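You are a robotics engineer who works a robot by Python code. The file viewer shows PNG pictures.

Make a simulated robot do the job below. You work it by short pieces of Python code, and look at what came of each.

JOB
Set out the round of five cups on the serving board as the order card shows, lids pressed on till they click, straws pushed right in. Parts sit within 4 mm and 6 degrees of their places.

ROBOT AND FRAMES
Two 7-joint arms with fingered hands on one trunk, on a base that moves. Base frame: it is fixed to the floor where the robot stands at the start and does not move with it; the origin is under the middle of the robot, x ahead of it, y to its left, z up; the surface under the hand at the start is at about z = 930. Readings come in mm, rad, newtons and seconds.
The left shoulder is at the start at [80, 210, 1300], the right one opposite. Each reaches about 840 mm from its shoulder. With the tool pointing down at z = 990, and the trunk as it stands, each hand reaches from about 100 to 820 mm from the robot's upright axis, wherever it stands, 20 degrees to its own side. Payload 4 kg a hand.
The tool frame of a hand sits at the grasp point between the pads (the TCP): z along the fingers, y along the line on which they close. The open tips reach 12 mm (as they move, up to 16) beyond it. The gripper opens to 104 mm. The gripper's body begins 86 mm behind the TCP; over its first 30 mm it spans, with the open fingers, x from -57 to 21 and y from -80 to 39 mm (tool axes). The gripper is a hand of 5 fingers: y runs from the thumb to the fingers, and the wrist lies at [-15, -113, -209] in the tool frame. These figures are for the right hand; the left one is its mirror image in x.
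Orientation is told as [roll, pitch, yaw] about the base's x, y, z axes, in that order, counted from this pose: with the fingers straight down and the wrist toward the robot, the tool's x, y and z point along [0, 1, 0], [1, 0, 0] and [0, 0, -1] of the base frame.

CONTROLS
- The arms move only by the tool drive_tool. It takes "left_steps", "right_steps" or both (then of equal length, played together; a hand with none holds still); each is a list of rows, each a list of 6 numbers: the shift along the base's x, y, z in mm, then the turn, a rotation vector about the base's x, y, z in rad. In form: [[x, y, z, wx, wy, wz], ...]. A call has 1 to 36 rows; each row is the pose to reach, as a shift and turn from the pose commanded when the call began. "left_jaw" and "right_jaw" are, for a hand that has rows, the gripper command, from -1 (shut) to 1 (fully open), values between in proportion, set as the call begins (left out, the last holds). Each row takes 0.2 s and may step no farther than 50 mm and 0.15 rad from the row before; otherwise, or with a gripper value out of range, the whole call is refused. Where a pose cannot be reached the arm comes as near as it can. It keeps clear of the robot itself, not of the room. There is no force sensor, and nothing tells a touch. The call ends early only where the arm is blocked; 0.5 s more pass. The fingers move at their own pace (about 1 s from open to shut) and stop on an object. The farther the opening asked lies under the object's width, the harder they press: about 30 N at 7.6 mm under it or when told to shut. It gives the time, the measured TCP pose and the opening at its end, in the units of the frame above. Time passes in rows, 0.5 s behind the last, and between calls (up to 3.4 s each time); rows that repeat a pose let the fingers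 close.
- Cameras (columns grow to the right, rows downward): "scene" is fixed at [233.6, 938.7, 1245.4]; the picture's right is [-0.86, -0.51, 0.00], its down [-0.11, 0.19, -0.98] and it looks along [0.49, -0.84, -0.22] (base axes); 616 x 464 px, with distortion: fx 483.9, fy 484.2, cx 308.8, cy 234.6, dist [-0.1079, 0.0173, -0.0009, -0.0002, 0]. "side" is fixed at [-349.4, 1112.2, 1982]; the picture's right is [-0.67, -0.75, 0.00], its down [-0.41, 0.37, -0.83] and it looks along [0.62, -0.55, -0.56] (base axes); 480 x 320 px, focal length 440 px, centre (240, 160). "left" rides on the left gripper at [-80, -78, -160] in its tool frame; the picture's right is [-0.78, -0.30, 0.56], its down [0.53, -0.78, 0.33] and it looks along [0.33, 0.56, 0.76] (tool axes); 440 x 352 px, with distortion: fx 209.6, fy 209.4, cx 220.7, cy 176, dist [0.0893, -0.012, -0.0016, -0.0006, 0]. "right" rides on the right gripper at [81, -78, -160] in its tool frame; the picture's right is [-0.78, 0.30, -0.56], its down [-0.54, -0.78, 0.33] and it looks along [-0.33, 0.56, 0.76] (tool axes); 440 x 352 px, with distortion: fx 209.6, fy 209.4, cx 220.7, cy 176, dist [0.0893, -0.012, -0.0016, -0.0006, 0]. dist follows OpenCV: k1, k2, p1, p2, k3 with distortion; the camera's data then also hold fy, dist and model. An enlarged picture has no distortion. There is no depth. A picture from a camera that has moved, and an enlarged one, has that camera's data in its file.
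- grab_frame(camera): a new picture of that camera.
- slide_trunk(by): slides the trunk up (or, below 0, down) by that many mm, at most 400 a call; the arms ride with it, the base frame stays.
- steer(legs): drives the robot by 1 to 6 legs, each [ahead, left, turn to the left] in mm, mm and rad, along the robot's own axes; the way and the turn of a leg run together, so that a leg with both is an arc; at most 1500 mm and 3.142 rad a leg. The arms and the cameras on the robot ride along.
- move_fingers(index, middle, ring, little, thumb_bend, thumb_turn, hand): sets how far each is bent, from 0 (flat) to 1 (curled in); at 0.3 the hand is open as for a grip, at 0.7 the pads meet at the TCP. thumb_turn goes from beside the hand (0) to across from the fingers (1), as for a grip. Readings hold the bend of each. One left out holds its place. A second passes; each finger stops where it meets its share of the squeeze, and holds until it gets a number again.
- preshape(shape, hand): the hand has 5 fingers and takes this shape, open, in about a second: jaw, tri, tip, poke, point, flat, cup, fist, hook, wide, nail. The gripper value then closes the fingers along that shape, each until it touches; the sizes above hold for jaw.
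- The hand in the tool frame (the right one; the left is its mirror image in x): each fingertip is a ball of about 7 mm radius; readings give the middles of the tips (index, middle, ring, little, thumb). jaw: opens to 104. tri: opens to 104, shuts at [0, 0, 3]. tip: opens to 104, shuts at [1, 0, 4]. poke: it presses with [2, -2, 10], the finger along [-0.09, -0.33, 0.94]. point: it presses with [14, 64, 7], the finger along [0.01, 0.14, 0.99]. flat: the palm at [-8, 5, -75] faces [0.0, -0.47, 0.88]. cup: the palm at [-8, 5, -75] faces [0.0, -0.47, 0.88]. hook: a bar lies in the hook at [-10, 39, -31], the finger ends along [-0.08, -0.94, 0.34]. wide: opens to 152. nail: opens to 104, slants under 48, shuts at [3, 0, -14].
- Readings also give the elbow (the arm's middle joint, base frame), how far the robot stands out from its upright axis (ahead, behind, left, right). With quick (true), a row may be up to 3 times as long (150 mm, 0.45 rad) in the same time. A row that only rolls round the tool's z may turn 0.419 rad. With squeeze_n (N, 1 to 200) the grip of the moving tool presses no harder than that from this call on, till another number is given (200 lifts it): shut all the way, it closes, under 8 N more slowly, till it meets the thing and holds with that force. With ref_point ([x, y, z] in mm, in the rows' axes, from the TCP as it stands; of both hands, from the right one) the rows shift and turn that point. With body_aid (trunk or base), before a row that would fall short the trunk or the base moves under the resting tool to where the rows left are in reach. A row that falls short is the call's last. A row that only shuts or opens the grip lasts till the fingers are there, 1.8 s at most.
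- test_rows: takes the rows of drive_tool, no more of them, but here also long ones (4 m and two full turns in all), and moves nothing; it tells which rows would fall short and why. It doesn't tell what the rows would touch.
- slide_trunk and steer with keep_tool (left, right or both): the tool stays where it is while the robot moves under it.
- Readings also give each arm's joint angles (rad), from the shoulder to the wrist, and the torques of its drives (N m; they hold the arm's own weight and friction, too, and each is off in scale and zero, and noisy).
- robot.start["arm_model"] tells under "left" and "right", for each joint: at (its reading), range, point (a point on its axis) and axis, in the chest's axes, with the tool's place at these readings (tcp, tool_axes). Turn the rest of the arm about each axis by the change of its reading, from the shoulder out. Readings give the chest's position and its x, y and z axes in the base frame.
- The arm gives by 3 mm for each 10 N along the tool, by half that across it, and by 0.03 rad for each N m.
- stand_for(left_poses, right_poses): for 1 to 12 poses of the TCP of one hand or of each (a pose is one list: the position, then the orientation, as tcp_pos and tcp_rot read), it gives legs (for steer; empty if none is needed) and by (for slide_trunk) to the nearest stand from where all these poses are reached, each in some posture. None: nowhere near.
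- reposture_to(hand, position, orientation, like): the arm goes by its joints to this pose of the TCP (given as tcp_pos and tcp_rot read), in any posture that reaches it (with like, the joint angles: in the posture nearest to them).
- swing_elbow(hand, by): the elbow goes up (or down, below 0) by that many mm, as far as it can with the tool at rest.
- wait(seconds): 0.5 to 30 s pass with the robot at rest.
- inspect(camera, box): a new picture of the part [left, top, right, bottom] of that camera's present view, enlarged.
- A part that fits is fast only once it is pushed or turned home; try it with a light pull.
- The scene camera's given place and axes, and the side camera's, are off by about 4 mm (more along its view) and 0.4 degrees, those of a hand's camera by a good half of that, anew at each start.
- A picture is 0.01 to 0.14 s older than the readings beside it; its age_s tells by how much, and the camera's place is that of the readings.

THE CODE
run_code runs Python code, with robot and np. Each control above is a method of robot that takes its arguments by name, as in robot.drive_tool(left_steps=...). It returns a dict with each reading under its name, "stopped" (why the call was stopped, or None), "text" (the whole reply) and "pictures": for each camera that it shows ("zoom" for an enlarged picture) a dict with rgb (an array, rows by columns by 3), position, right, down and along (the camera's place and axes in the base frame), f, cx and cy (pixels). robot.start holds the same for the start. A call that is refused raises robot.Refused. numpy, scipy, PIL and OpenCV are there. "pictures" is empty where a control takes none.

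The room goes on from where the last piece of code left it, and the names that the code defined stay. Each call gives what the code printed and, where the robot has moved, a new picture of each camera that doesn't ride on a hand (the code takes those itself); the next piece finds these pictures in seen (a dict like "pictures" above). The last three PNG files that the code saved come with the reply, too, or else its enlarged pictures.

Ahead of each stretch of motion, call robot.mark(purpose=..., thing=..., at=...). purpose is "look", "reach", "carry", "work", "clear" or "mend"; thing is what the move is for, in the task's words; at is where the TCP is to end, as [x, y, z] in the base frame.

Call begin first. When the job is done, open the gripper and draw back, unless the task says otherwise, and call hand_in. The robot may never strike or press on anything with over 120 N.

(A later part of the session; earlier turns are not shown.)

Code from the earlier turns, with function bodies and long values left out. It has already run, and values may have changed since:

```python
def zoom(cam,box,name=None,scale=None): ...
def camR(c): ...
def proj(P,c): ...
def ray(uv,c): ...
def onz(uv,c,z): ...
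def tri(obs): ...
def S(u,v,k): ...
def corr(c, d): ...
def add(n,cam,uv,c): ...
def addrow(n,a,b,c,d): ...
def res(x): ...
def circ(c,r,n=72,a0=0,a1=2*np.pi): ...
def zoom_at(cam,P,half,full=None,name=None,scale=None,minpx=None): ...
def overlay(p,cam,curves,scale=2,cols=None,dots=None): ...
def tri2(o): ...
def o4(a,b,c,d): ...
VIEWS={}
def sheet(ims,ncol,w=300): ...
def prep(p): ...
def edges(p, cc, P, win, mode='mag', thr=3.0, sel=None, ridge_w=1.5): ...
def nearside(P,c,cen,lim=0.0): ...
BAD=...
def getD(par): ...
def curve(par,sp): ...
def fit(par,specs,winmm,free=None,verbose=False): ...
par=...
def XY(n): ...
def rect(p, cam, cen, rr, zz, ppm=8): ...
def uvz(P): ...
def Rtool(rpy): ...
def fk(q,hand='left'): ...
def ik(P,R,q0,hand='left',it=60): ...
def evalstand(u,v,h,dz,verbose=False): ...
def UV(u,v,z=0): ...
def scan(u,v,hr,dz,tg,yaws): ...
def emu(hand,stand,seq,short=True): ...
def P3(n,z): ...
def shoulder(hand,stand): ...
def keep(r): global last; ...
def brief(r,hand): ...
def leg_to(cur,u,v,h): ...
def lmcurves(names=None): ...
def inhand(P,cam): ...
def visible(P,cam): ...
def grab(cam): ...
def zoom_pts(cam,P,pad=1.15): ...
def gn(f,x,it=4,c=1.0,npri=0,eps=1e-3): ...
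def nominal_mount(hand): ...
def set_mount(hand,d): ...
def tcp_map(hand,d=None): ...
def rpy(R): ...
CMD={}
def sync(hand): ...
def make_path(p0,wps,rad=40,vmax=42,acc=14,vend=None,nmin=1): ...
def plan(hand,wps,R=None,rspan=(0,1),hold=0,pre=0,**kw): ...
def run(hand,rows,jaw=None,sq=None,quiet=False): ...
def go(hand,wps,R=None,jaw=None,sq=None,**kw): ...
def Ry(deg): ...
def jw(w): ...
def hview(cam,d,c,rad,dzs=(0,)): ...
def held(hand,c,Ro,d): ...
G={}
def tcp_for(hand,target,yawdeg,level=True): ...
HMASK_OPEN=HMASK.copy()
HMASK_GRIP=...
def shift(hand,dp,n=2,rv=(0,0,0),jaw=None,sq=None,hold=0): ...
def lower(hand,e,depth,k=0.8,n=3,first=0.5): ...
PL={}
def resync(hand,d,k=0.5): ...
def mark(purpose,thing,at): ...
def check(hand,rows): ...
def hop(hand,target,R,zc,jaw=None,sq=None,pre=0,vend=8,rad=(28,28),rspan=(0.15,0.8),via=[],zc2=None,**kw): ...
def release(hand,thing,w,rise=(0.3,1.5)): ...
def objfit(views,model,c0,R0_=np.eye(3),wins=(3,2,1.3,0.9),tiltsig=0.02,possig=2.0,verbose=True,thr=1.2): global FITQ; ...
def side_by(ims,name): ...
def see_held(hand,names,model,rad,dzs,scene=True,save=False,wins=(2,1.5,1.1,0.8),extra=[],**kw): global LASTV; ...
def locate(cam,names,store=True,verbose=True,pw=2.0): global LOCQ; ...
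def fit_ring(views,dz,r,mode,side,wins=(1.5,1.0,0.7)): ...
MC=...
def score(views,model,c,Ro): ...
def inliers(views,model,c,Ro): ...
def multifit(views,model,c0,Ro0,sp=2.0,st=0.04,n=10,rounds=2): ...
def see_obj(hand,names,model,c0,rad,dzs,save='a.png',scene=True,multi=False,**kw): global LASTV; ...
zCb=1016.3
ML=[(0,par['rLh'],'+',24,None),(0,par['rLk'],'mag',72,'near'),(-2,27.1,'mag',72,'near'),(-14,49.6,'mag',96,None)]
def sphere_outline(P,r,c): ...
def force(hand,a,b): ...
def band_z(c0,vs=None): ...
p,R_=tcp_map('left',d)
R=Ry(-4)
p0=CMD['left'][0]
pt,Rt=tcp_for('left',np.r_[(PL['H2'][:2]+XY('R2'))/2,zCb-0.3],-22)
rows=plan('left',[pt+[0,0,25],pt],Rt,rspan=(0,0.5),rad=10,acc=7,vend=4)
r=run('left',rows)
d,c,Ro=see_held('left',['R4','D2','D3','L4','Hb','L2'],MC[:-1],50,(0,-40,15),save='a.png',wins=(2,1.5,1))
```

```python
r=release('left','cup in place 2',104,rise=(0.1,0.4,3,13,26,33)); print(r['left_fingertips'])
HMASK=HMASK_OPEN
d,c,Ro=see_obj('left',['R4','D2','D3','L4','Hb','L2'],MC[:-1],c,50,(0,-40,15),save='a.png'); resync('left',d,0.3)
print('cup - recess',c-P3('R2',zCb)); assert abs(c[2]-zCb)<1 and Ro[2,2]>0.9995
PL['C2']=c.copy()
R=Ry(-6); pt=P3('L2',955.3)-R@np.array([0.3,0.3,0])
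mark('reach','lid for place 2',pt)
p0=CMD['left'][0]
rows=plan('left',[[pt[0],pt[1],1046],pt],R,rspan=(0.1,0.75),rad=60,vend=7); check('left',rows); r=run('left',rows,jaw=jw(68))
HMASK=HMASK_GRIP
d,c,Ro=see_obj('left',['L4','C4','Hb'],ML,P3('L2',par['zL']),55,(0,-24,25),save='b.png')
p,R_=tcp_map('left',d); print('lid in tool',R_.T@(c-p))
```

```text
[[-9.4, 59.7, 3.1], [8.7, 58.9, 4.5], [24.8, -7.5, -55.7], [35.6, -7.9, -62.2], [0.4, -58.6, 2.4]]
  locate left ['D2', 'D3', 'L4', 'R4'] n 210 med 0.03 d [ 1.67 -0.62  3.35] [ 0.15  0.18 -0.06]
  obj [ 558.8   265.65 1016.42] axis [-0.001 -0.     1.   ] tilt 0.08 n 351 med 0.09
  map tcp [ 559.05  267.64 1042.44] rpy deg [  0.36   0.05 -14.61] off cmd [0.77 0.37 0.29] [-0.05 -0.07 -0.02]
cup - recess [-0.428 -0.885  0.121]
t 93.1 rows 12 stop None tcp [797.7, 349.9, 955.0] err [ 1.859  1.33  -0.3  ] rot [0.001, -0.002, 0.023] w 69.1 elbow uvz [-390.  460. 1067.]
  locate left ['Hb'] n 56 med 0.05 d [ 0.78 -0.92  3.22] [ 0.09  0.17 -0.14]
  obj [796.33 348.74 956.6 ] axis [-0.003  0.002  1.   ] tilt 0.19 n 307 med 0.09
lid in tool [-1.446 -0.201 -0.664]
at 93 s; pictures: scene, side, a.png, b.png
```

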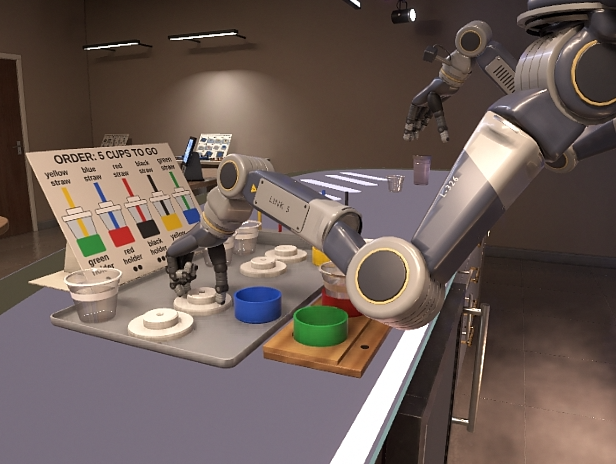

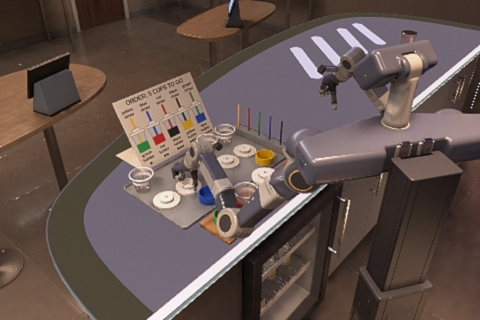

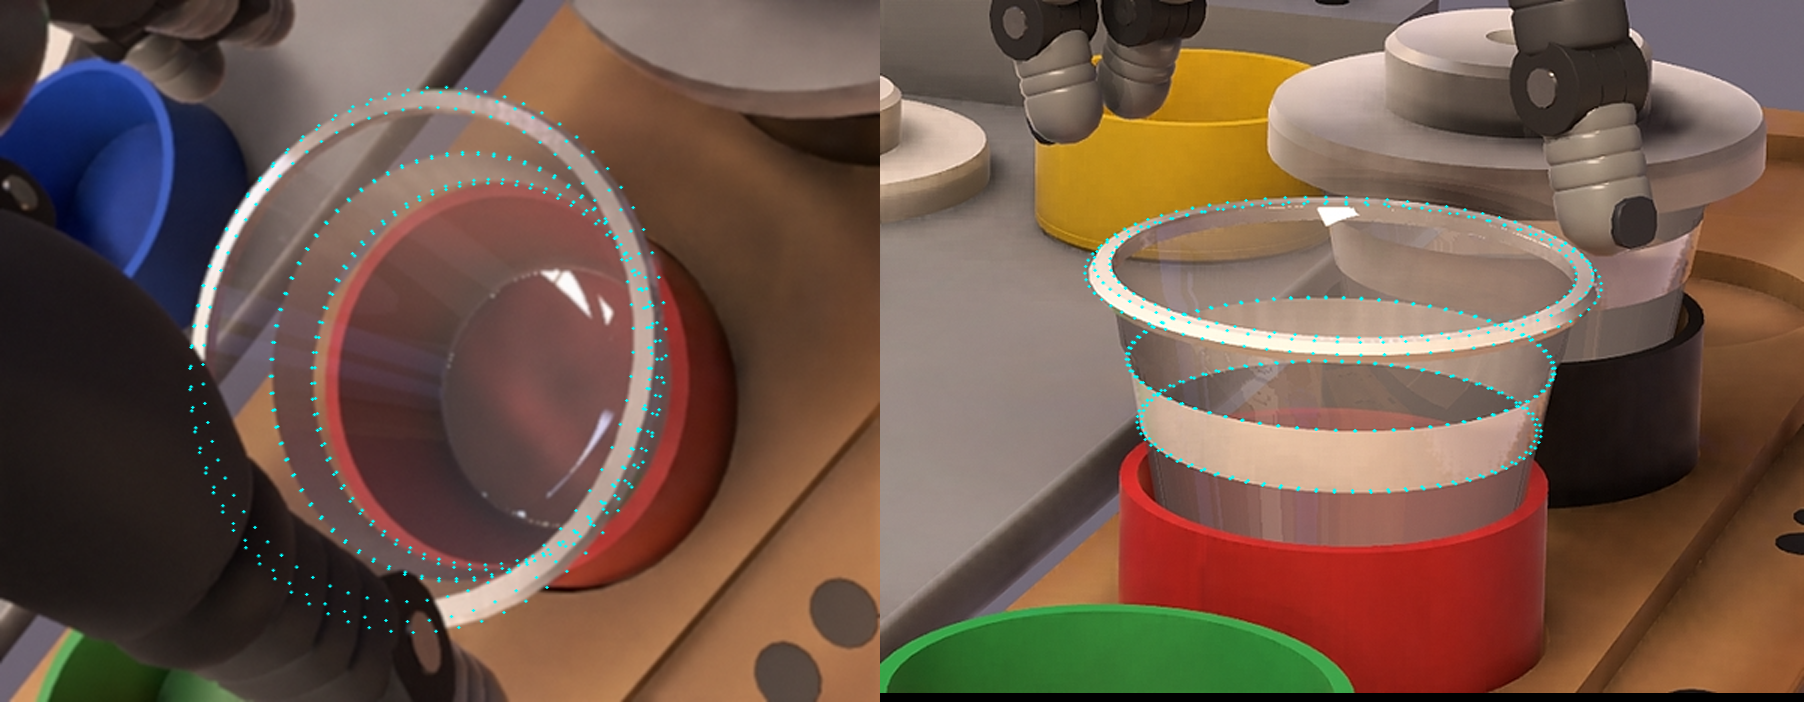

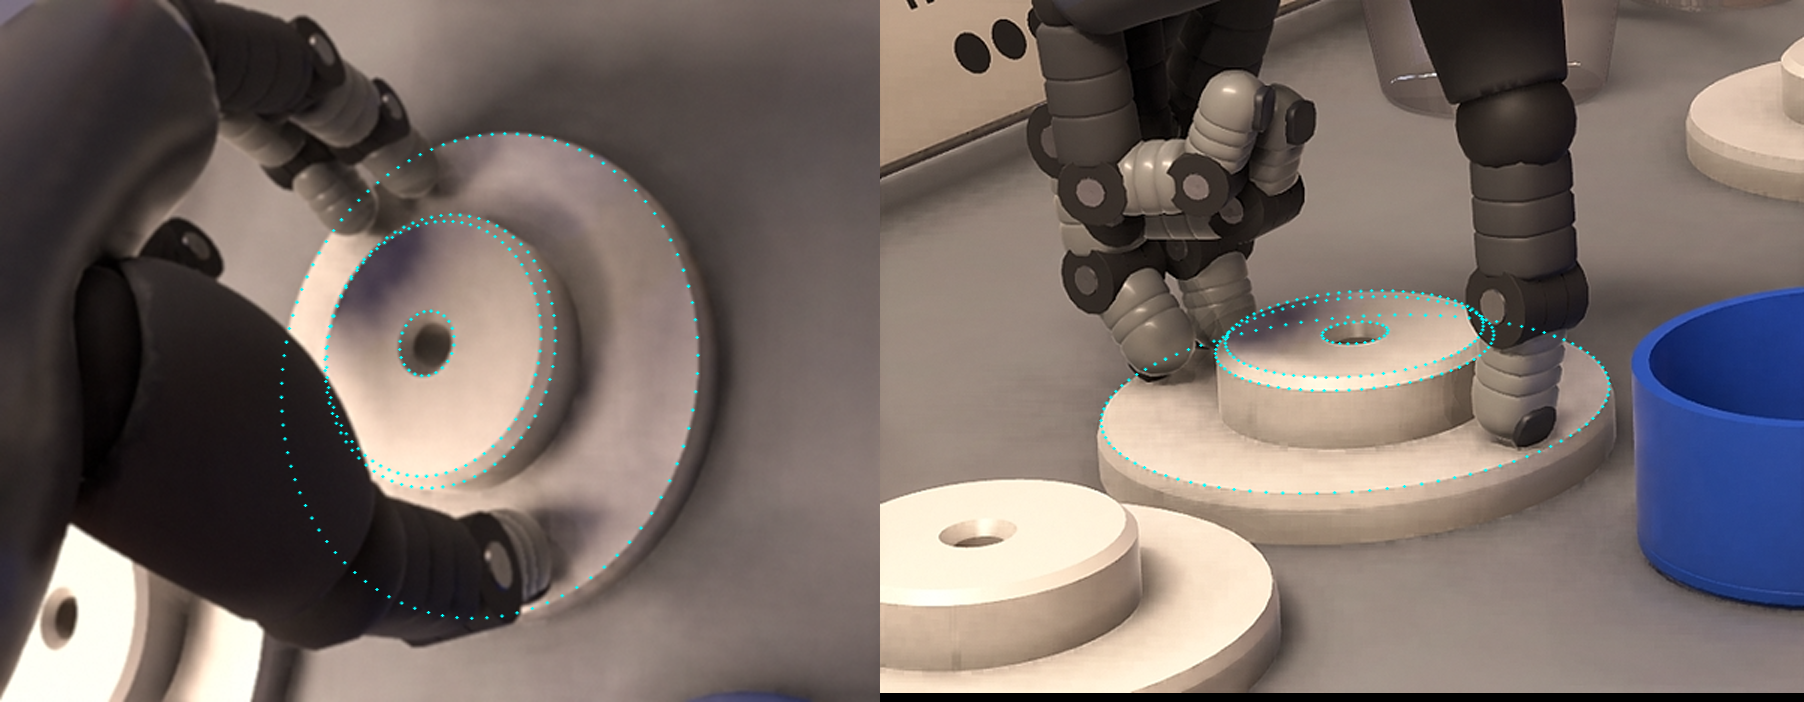

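```python
r=run('left',[[0.]*6],jaw=-1,sq=15); print(r['left_fingertips'])
G['left']=(np.array([-0.8,-0.6,-1.0]),np.array([0,0,-1.]))
d,c,Ro=see_held('left',['L4','C4','Hb'],ML,55,(0,-24,25),save='a.png'); resync('left',d,0.3); print('moved',c-P3('L2',par['zL']))
assert Ro[2,2]>0.999
pt,Rt=tcp_for('left',np.r_[PL['C2'][:2],zCb+0.4+24+4],-22)
mark('carry','lid for place 2',pt-[0,0,11])
hop('left',pt,Rt,1060,vend=6,rad=(58,18))
d,c,Ro=see_held('left',['R4','D2','D3','L4','Hb'],ML,55,(0,-45,15),save='b.png',extra=[circ(PL['C2']+[0,0,-1.4],46.5)]); resync('left',d)
e=c-24*Ro[:,2]-PL['C2']; print('err',e)
```

```text
t 93.8 rows 1 stop None tcp [797.7, 350.0, 955.0] err [ 1.859  1.43  -0.3  ] rot [0.001, -0.002, 0.023] w 55.9 elbow uvz [-390.  460. 1067.]
[[-9.2, 34.5, 3.5], [9.4, 34.9, 3.7], [25.1, -7.2, -55.3], [36.4, -8.7, -60.5], [0.4, -37.9, 2.9]]
  locate left ['Hb'] n 56 med 0.05 d [ 0.71 -0.97  3.29] [ 0.1   0.17 -0.14]
  obj [796.17 348.72 956.61] axis [-0.003  0.003  1.   ] tilt 0.23 n 302 med 0.08
  in tool [-1.56 -0.46 -0.71] axis [ 0.004 -0.    -1.   ]
  map tcp [796.6  350.29 955.9 ] rpy deg [ 0.07 -0.16  1.28] off cmd [0.75 1.72 0.6 ] [ 0.07 -0.16 -0.14]
moved [ 0.035 -0.159  0.086]
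t 96.8 rows 13 stop None tcp [559.4, 267.7, 1043.4] err [-0.242  0.647 -0.591] rot [0.0, 0.005, -0.256] w 42.8 elbow uvz [-373.  355. 1013.]
  locate left ['D2', 'D3', 'L4', 'R4'] n 211 med 0.03 d [-0.01 -1.12  2.33] [ 0.06  0.04 -0.14]
  obj [ 559.42  264.67 1043.07] axis [-0.005  0.013  1.   ] tilt 0.82 n 267 med 0.22
  in tool [-2.22  0.02  0.18] axis [ 0.013 -0.013 -1.   ]
  map tcp [ 559.97  266.82 1043.26] rpy deg [  0.06   0.23 -14.74] off cmd [ 0.33 -0.23 -0.73] [-0.1   0.24 -0.15]
err [ 0.747 -1.302  2.652]
at 97 s; pictures: scene, side, a.png, b.png
```

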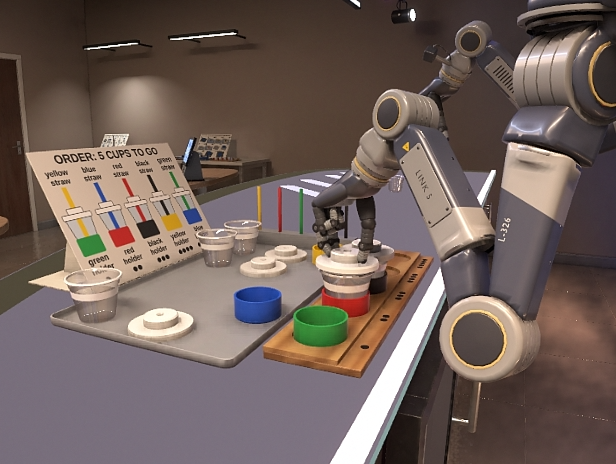

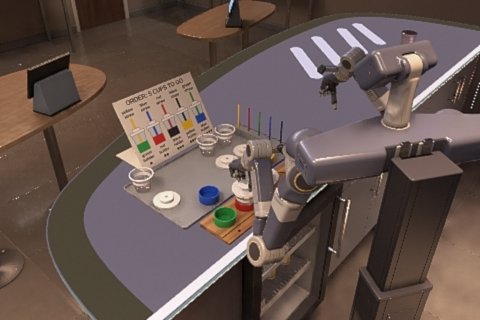

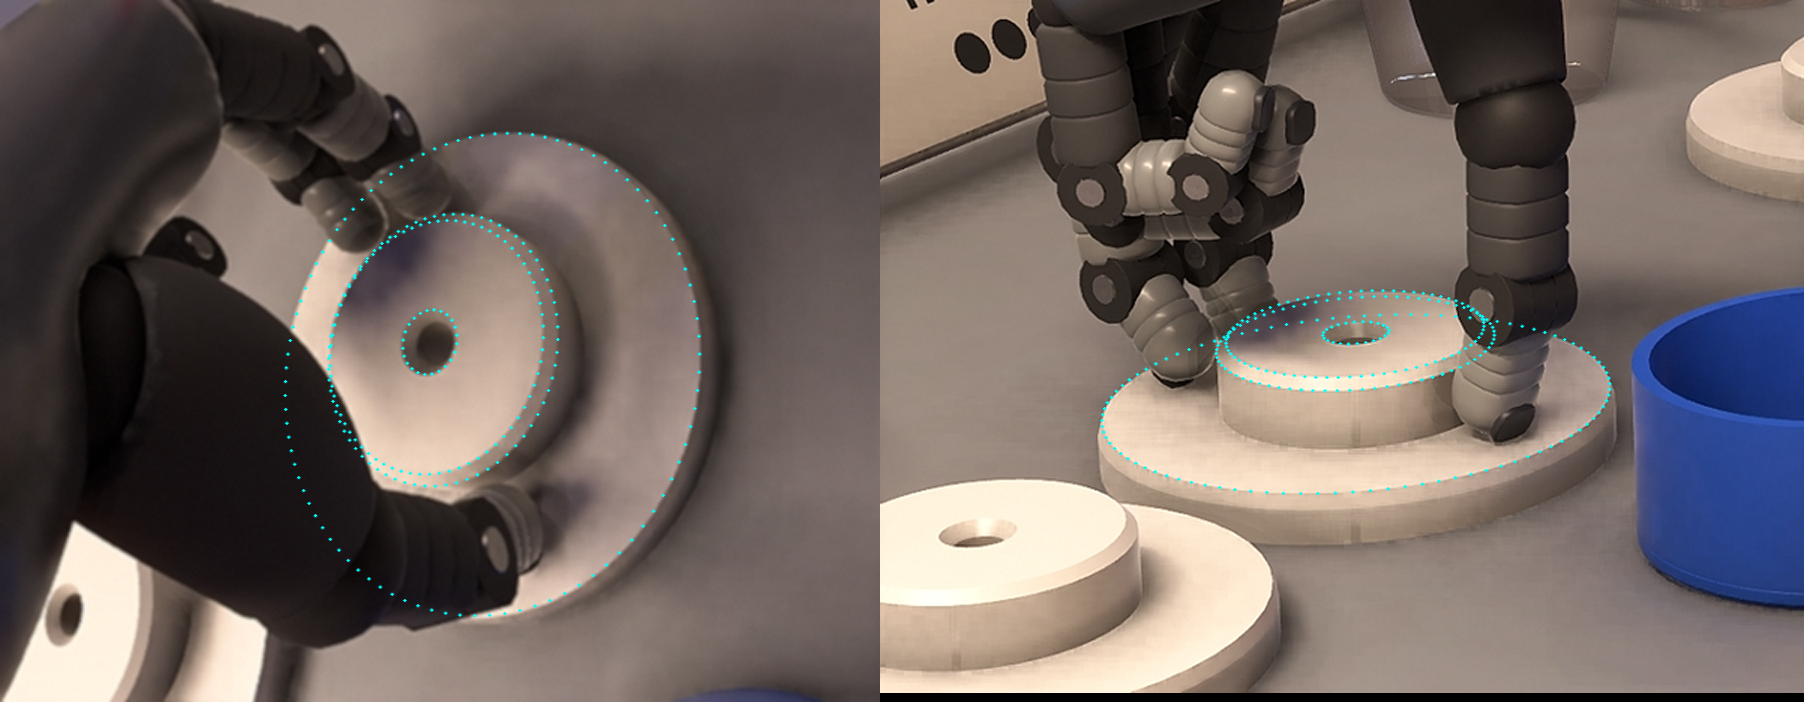

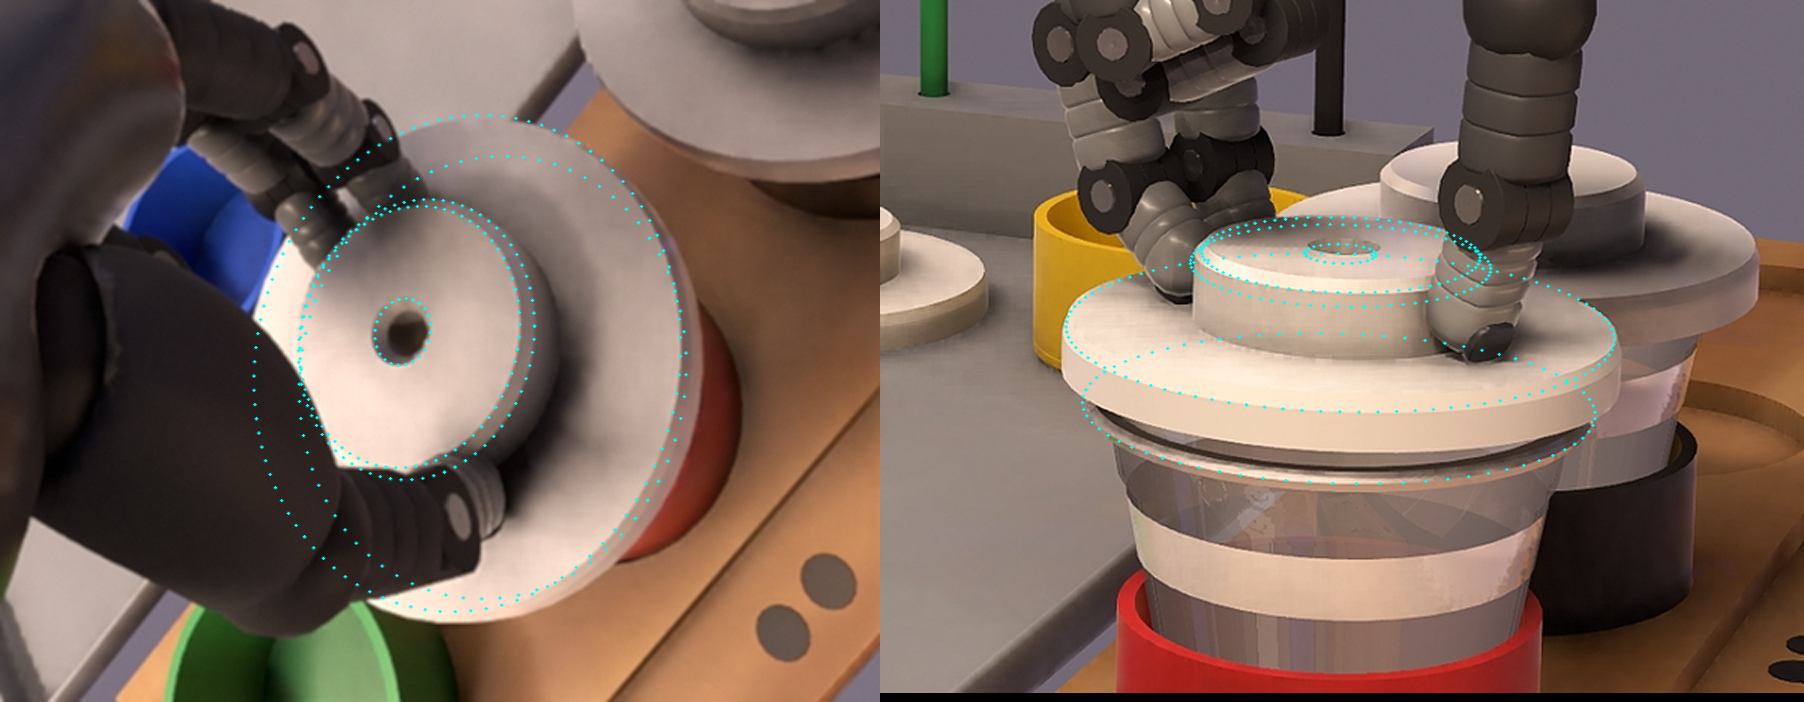

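```python
c,Ro,cv_=multifit(LASTV,ML,c,np.eye(3),sp=1.5,st=0.015,n=8,rounds=1)
side_by([overlay(LASTV[0][0],None,cv_,2),overlay(LASTV[1][0],None,cv_,1.5)],'a.png')
held('left',c,Ro,d); e=c-24*Ro[:,2]-PL['C2']; print('err',e)
```

```text
scores [167, 163, 162, 162, 160, 158]
  obj [ 559.39  264.65 1042.98] axis [0.006 0.012 1.   ] tilt 0.77 n 246 med 0.17
  in tool [-2.25 -0.01  0.27] axis [ 0.014 -0.001 -1.   ]
err [ 0.431 -1.289  2.566]
at 97 s; pictures: a.png
```

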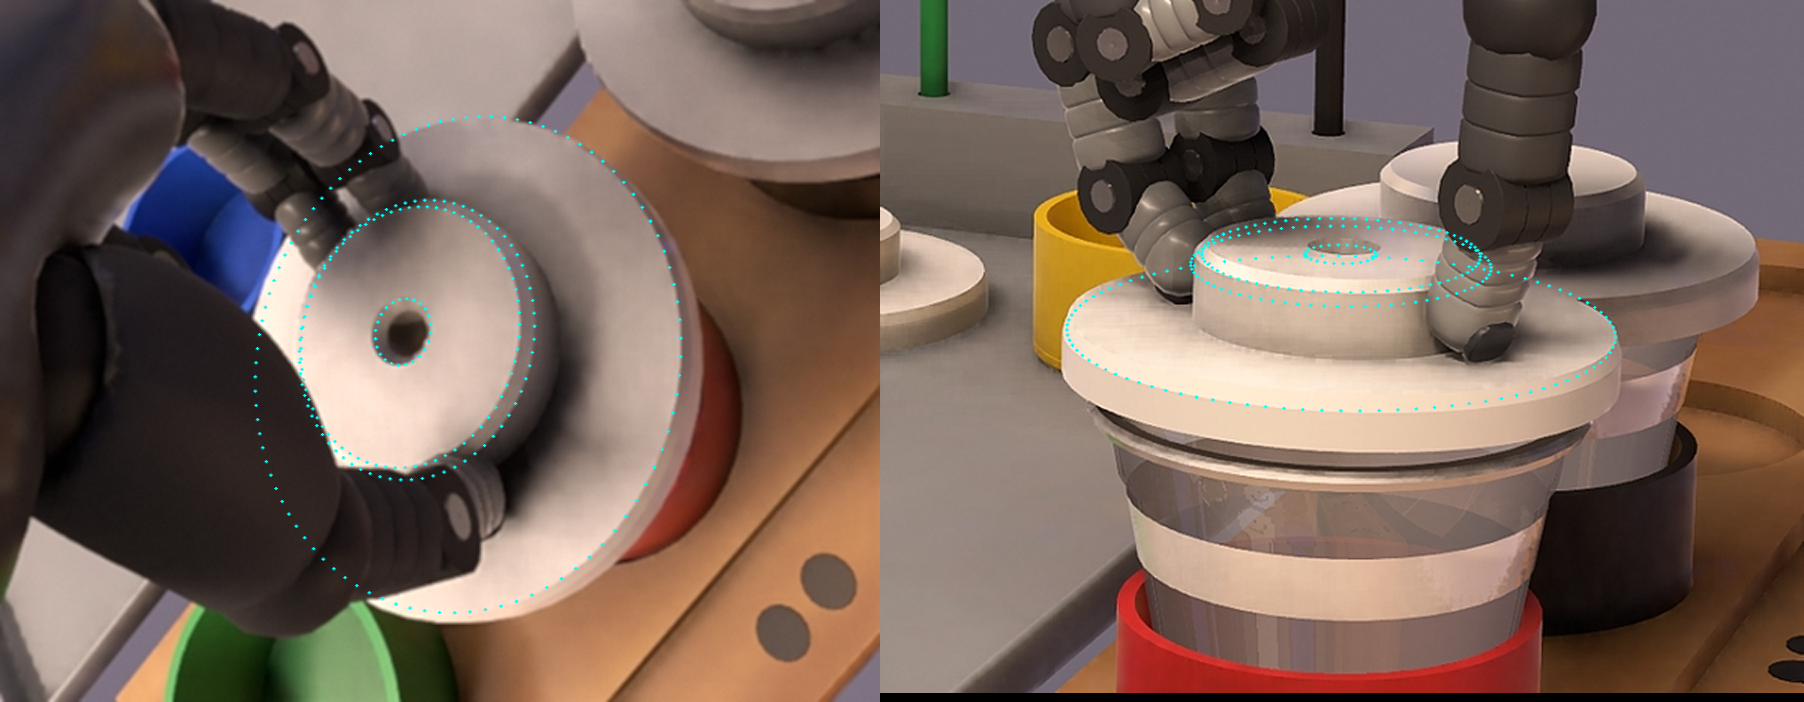

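```python
lvw=[(corr(VIEWS[k],getD(par)[k[0]]),P3(f'L{k[2]}',par['zL']),None) for k in VIEWS if k[1]=='L' and k not in BAD and k[0]!='side']
for a in [(0,25.1,'-','near'),(-2,27.1,'-','near'),(0,25.1,'mag','far'),(-14,27,'+','near'),(-14,49.6,'-','near'),(-14,49.6,'mag','far'),(-17,50.6,'-','near'),(-24,50.6,'mag','near')]:
    print(a,fit_ring(lvw,*a,wins=(1.0,0.7,0.5)))
ML=[(0,par['rLh'],'+',24,None),(0,25.1,'mag',72,None),(-2,27.1,'mag',72,'near'),(-14,49.6,'mag',96,None),(-24,50.6,'mag',96,'near')]
for vw in ([LASTV[0]],[LASTV[1]]):
    c_,Ro_,cv_=multifit(vw,ML,c+[0,0,1],np.eye(3),sp=1.0,st=0.015,n=8,rounds=1); print(c_-24*Ro_[:,2]-PL['C2'])
```

```text
(0, 25.1, '-', 'near') (array([ 0.04, 25.15]), 329, 0.05)
(-2, 27.1, '-', 'near') (array([-1.93, 27.17]), 511, 0.06)
(0, 25.1, 'mag', 'far') (array([ 0.09, 24.85]), 496, 0.08)
(-14, 27, '+', 'near') (array([-13.95,  27.17]), 493, 0.05)
(-14, 49.6, '-', 'near') (array([-13.96,  49.7 ]), 452, 0.07)
(-14, 49.6, 'mag', 'far') (array([-14.  ,  49.48]), 413, 0.06)
(-17, 50.6, '-', 'near') (array([-16.83,  50.88]), 359, 0.1)
(-24, 50.6, 'mag', 'near') (array([-24.11,  50.55]), 266, 0.12)
  scores [163, 162, 162, 162, 162, 162]
  obj [ 558.82  264.34 1044.85] axis [ 0.001 -0.032  1.   ] tilt 1.83 n 188 med 0.05
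[-0.016 -0.548  4.441]
  scores [203, 203, 139, 139, 139, 139]
  obj [ 558.98  264.09 1044.35] axis [-0.001 -0.031  1.   ] tilt 1.78 n 234 med 0.05
[ 0.197 -0.819  3.94 ]
at 97 s; pictures: none, as the robot has not moved
```

```python
ML=[(0,par['rLh'],'+',24,None),(0.04,25.15,'mag',72,'near'),(0.09,24.85,'mag',72,'far'),(-1.93,27.17,'mag',72,'near'),(-13.95,27.17,'mag',72,'near'),(-13.98,49.6,'mag',96,None),(-24.1,50.55,'mag',96,'near')]
def refit(hand,d,model,c,Ro,lim=0.12,save='a.png',**kw):
    if FITQ>lim:
        cands=[(c,Ro)]
        for vw in ([LASTV[0]],LASTV[1:]):
            if vw: cands.append(multifit(vw,model,c,Ro,sp=1.5,st=0.025,n=8,rounds=1)[:2])
        fits=[objfit(LASTV,model,a,b,wins=(1.0,0.8),tiltsig=0.1,possig=5,verbose=False) for a,b in cands]
        c,Ro,_=max(fits,key=lambda f:inliers(LASTV,model,f[0],f[1]))
        c,Ro,cv_=objfit(LASTV,model,c,Ro,wins=(0.8,),tiltsig=0.1,possig=5)
        if save: side_by([overlay(p,None,cv_,2 if cam else 1.5) for p,cam in LASTV],save)
        held(hand,c,Ro,d)
    return c,Ro
c,Ro,cv_=objfit(LASTV,ML,c_,Ro_,wins=(1,0.8)); held('left',c,Ro,d)
def press_lid(hand,c,Ro,cup,relz=6.5,k=0.9):
    # c: knob top centre now, Ro: its tilt; level about the lid's centre and press
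    p0=CMD[hand][0]; rv=np.cross(Ro[:,2],[0,0,1]); dxy=k*(cup-c)[:2]; h=c[2]-cup[2]
    zs=[min(h-1,25.5),22.5,19.5,16,12.5,9,relz]
    rows=[[float(a) for a in [dxy[0],dxy[1],z-h,*rv]] for z in zs]
    return run(hand,rows)
free=last
mark('work','lid for place 2',np.r_[PL['C2'][:2],1033])
press_lid('left',c,Ro,PL['C2'])
d,c,Ro=see_held('left',['R4','D2','D3','L4','Hb'],ML,55,(0,-45,15),save='a.png'); c,Ro=refit('left',d,ML,c,Ro)
bz=band_z(PL['C2'],LASTV[1][0]); print('lid',c-PL['C2'],'force',force('left',free,last),'band',bz,'lid over cup',c[2]-PL['C2'][2]-bz[1])
```

```text
obj [ 558.98  264.39 1044.44] axis [-0.    -0.031  1.   ] tilt 1.78 n 449 med 0.08
  in tool [-2.6  -0.34 -1.19] axis [-0.029  0.004 -1.   ]
t 98.6 rows 7 stop None tcp [558.1, 267.2, 1032.2] err [-1.547 -0.872 10.097] rot [-0.024, -0.014, -0.254] w 43.3 elbow uvz [-358.  324. 1005.]
  locate left ['D2', 'D3', 'L4', 'R4'] n 208 med 0.04 d [1.1  0.06 2.69] [ 0.06  0.1  -0.08]
  obj [ 557.35  265.76 1033.24] axis [-0.011 -0.002  1.   ] tilt 0.65 n 463 med 0.08
  in tool [-2.45 -0.32 -1.55] axis [-0.029  0.006 -1.   ]
lid [-1.454  0.109 16.816] force [ -1.9  -2.5 -23.7] band (np.float64(17.2), np.float64(-1.02)) lid over cup 17.835715826793848
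at 99 s; pictures: scene, side, a.png
```

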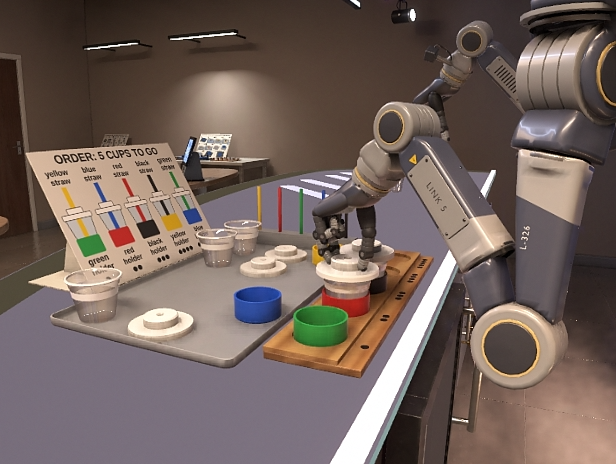

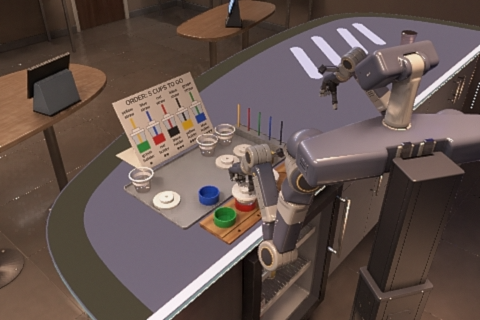

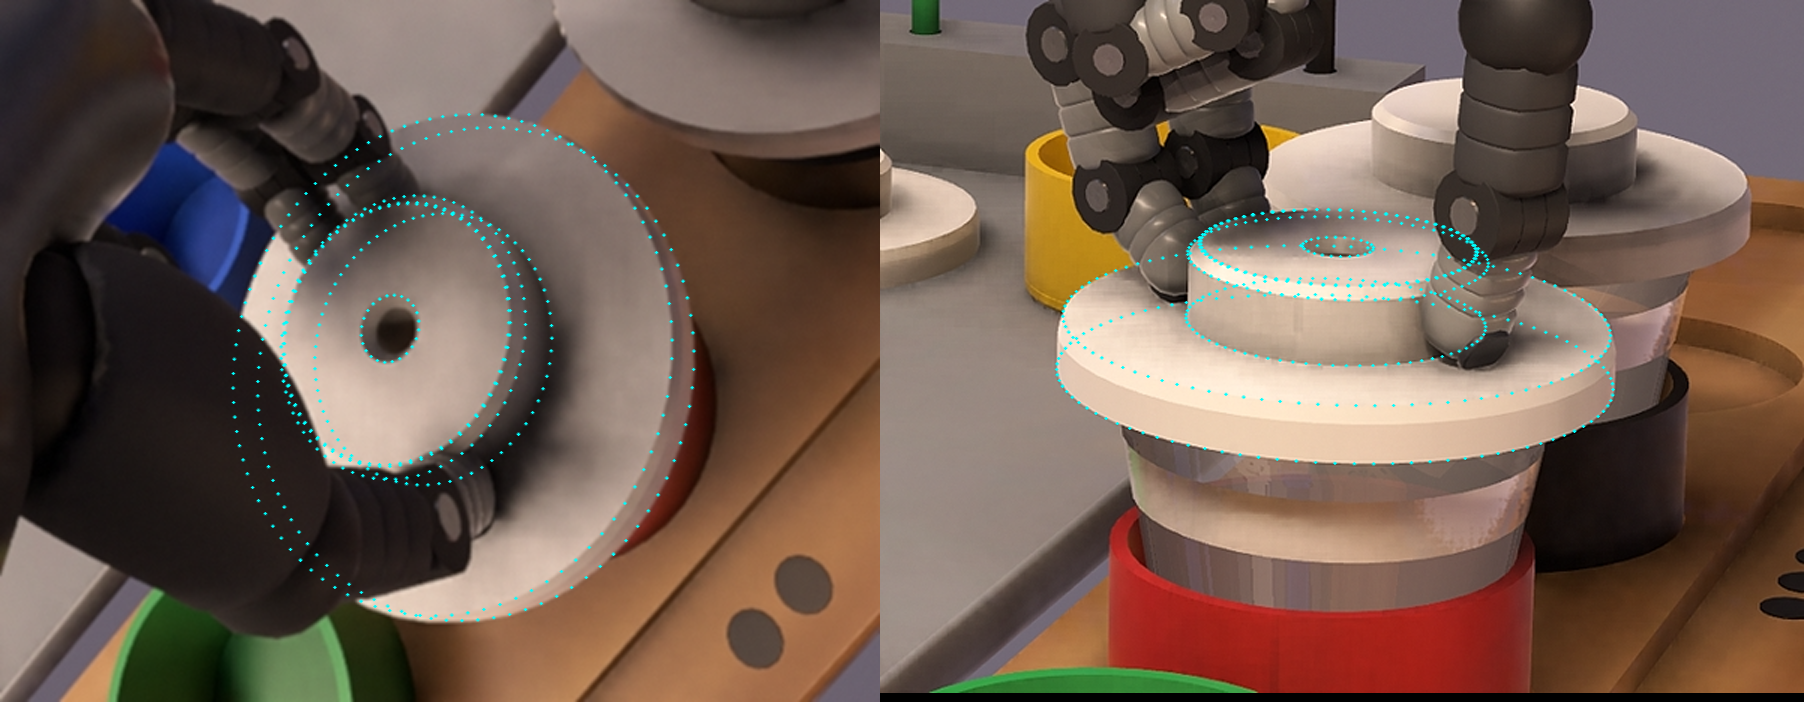

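```python
shift('left',[1.2,0.3,13.5],4)
d,c,Ro=see_held('left',['R4','D2','D3','L4','Hb'],ML,55,(0,-45,15),save='a.png'); c,Ro=refit('left',d,ML,c,Ro)
bz=band_z(np.r_[c[:2],PL['C2'][2]],LASTV[1][0]); print('lid',c-P3('R2',zCb),'force',force('left',free,last),'band',bz,'lid over cup',c[2]-PL['C2'][2]-bz[1])
```

```text
t 99.6 rows 4 stop None tcp [562.2, 269.1, 1035.2] err [ 1.353  0.728 -0.403] rot [-0.025, -0.002, -0.255] w 43.1 elbow uvz [-363.  336. 1007.]
  locate left ['D2', 'D3', 'L4', 'R4'] n 205 med 0.03 d [ 0.41 -2.15  2.57] [ 0.17  0.17 -0.16]
  obj [ 560.38  266.6  1035.89] axis [-0.002 -0.011  1.   ] tilt 0.63 n 466 med 0.07
  in tool [-2.36 -0.54 -1.17] axis [-0.035  0.004 -0.999]
lid [ 1.145  0.066 19.593] force [-3.7 -1.5  0.8] band (np.float64(27.2), np.float64(2.14)) lid over cup 17.331880840838593
at 100 s; pictures: scene, side, a.png
```

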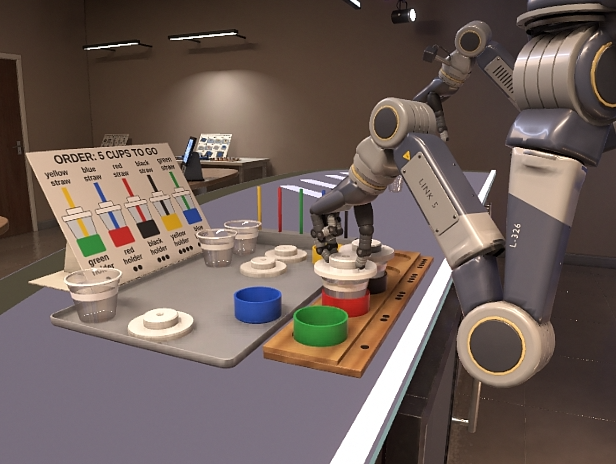

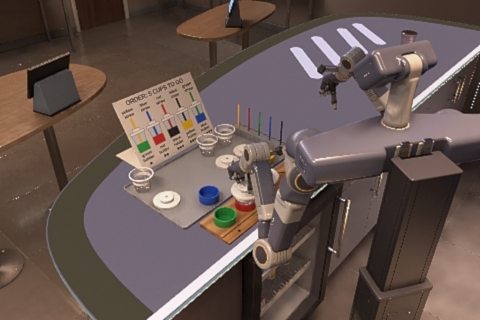

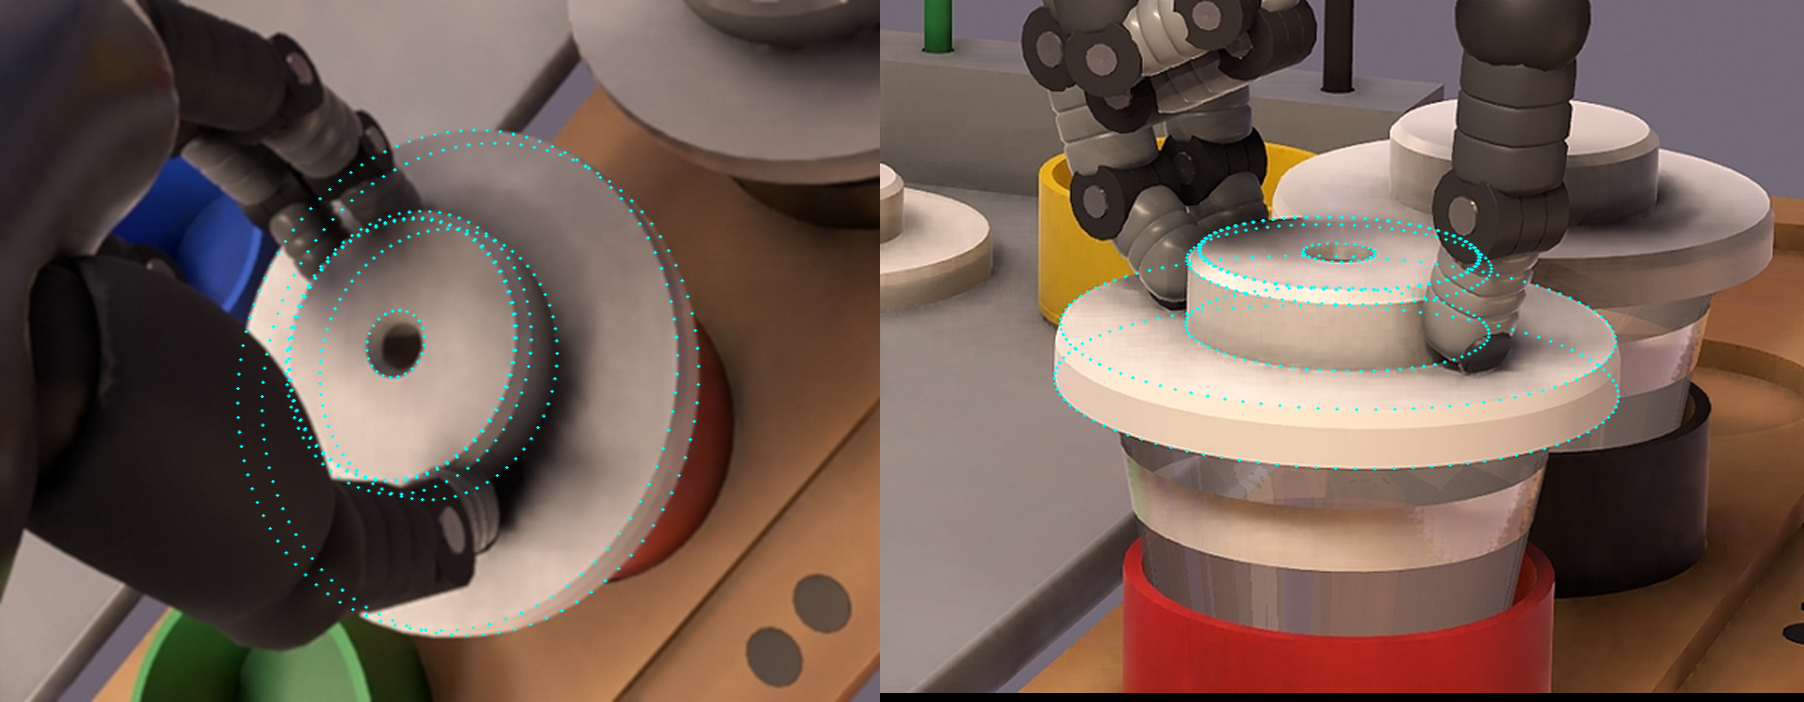

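```python
shift('left',[-0.5,0,-2.8],1)
r=release('left','lid in place 2',104,rise=(0.1,0.5,3)); print(r['left_fingertips'])
HMASK=HMASK_OPEN
d,c,Ro=see_obj('left',['R4','D2','D3','L4','Hb'],ML,P3('R2',zCb+17.4),55,(0,-45,15),save='a.png'); resync('left',d,0.4); print('lid',c-P3('R2',zCb)); PL['L2']=c.copy()
R=Ry(5); pt=P3('C1',998)-R@np.array([0.3,1.5,0])
mark('reach','cup for place 1',pt)
hop('left',pt+[0,0,22],R,1062,rad=(20,25),rspan=(0.15,0.8),zc2=1050)
d,c,Ro=see_obj('left',['L1','Hb','C1'],MC,P3('C1',par['zC']),50,(0,-72,25),save='b.png'); print(c-P3('C1',par['zC']))
p,R_=tcp_map('left',d); print('cup in tool',R_.T@(c-p)); resync('left',d,0.6); print(last['left_joint angles'])
```

```text
t 100.1 rows 1 stop None tcp [560.7, 268.8, 1033.4] err [0.353 0.428 0.597] rot [-0.028, -0.003, -0.256] w 43.1 elbow uvz [-360.  334. 1006.]
[[-9.4, 59.2, 2.8], [8.4, 58.0, 3.9], [25.4, -7.3, -55.7], [36.2, -8.6, -62.0], [-0.6, -59.0, 0.7]]
  locate left ['D2', 'D3', 'L4', 'R4'] n 207 med 0.03 d [ 1.75 -0.53  3.62] [ 0.1   0.12 -0.16]
  obj [ 559.21  266.45 1033.9 ] axis [ 0.001 -0.002  1.   ] tilt 0.10 n 431 med 0.07
  map tcp [ 560.67  269.53 1035.3 ] rpy deg [ -1.36  -0.26 -14.54] off cmd [ 0.33  1.16 -0.51] [ 0.23 -0.01  0.12]
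lid [-0.016 -0.092 17.597]
t 112.5 rows 15 stop None tcp [902.7, 485.4, 1020.6] err [-1.626 -0.316  0.6  ] rot [-0.001, -0.002, 0.219] w 97.9 elbow uvz [-398.  546. 1170.]
  locate left ['C1'] n 36 med 0.07 d [-0.1  -1.32  2.99] [ 0.1   0.14 -0.12]
  obj [ 905.41  486.66 1004.45] axis [-0.001  0.     1.   ] tilt 0.03 n 378 med 0.08
[-0.319  0.325  0.242]
cup in tool [ 0.165  3.246 16.638]
  map tcp [ 902.25  485.81 1021.09] rpy deg [-0.07 -0.07 12.47] off cmd [-2.08  0.09  1.09] [-0.05 -0.08  0.06]
[0.923, 1.183, -0.639, 0.646, 0.499, -1.072, 0.157]
at 114 s; pictures: scene, side, a.png, b.png
```

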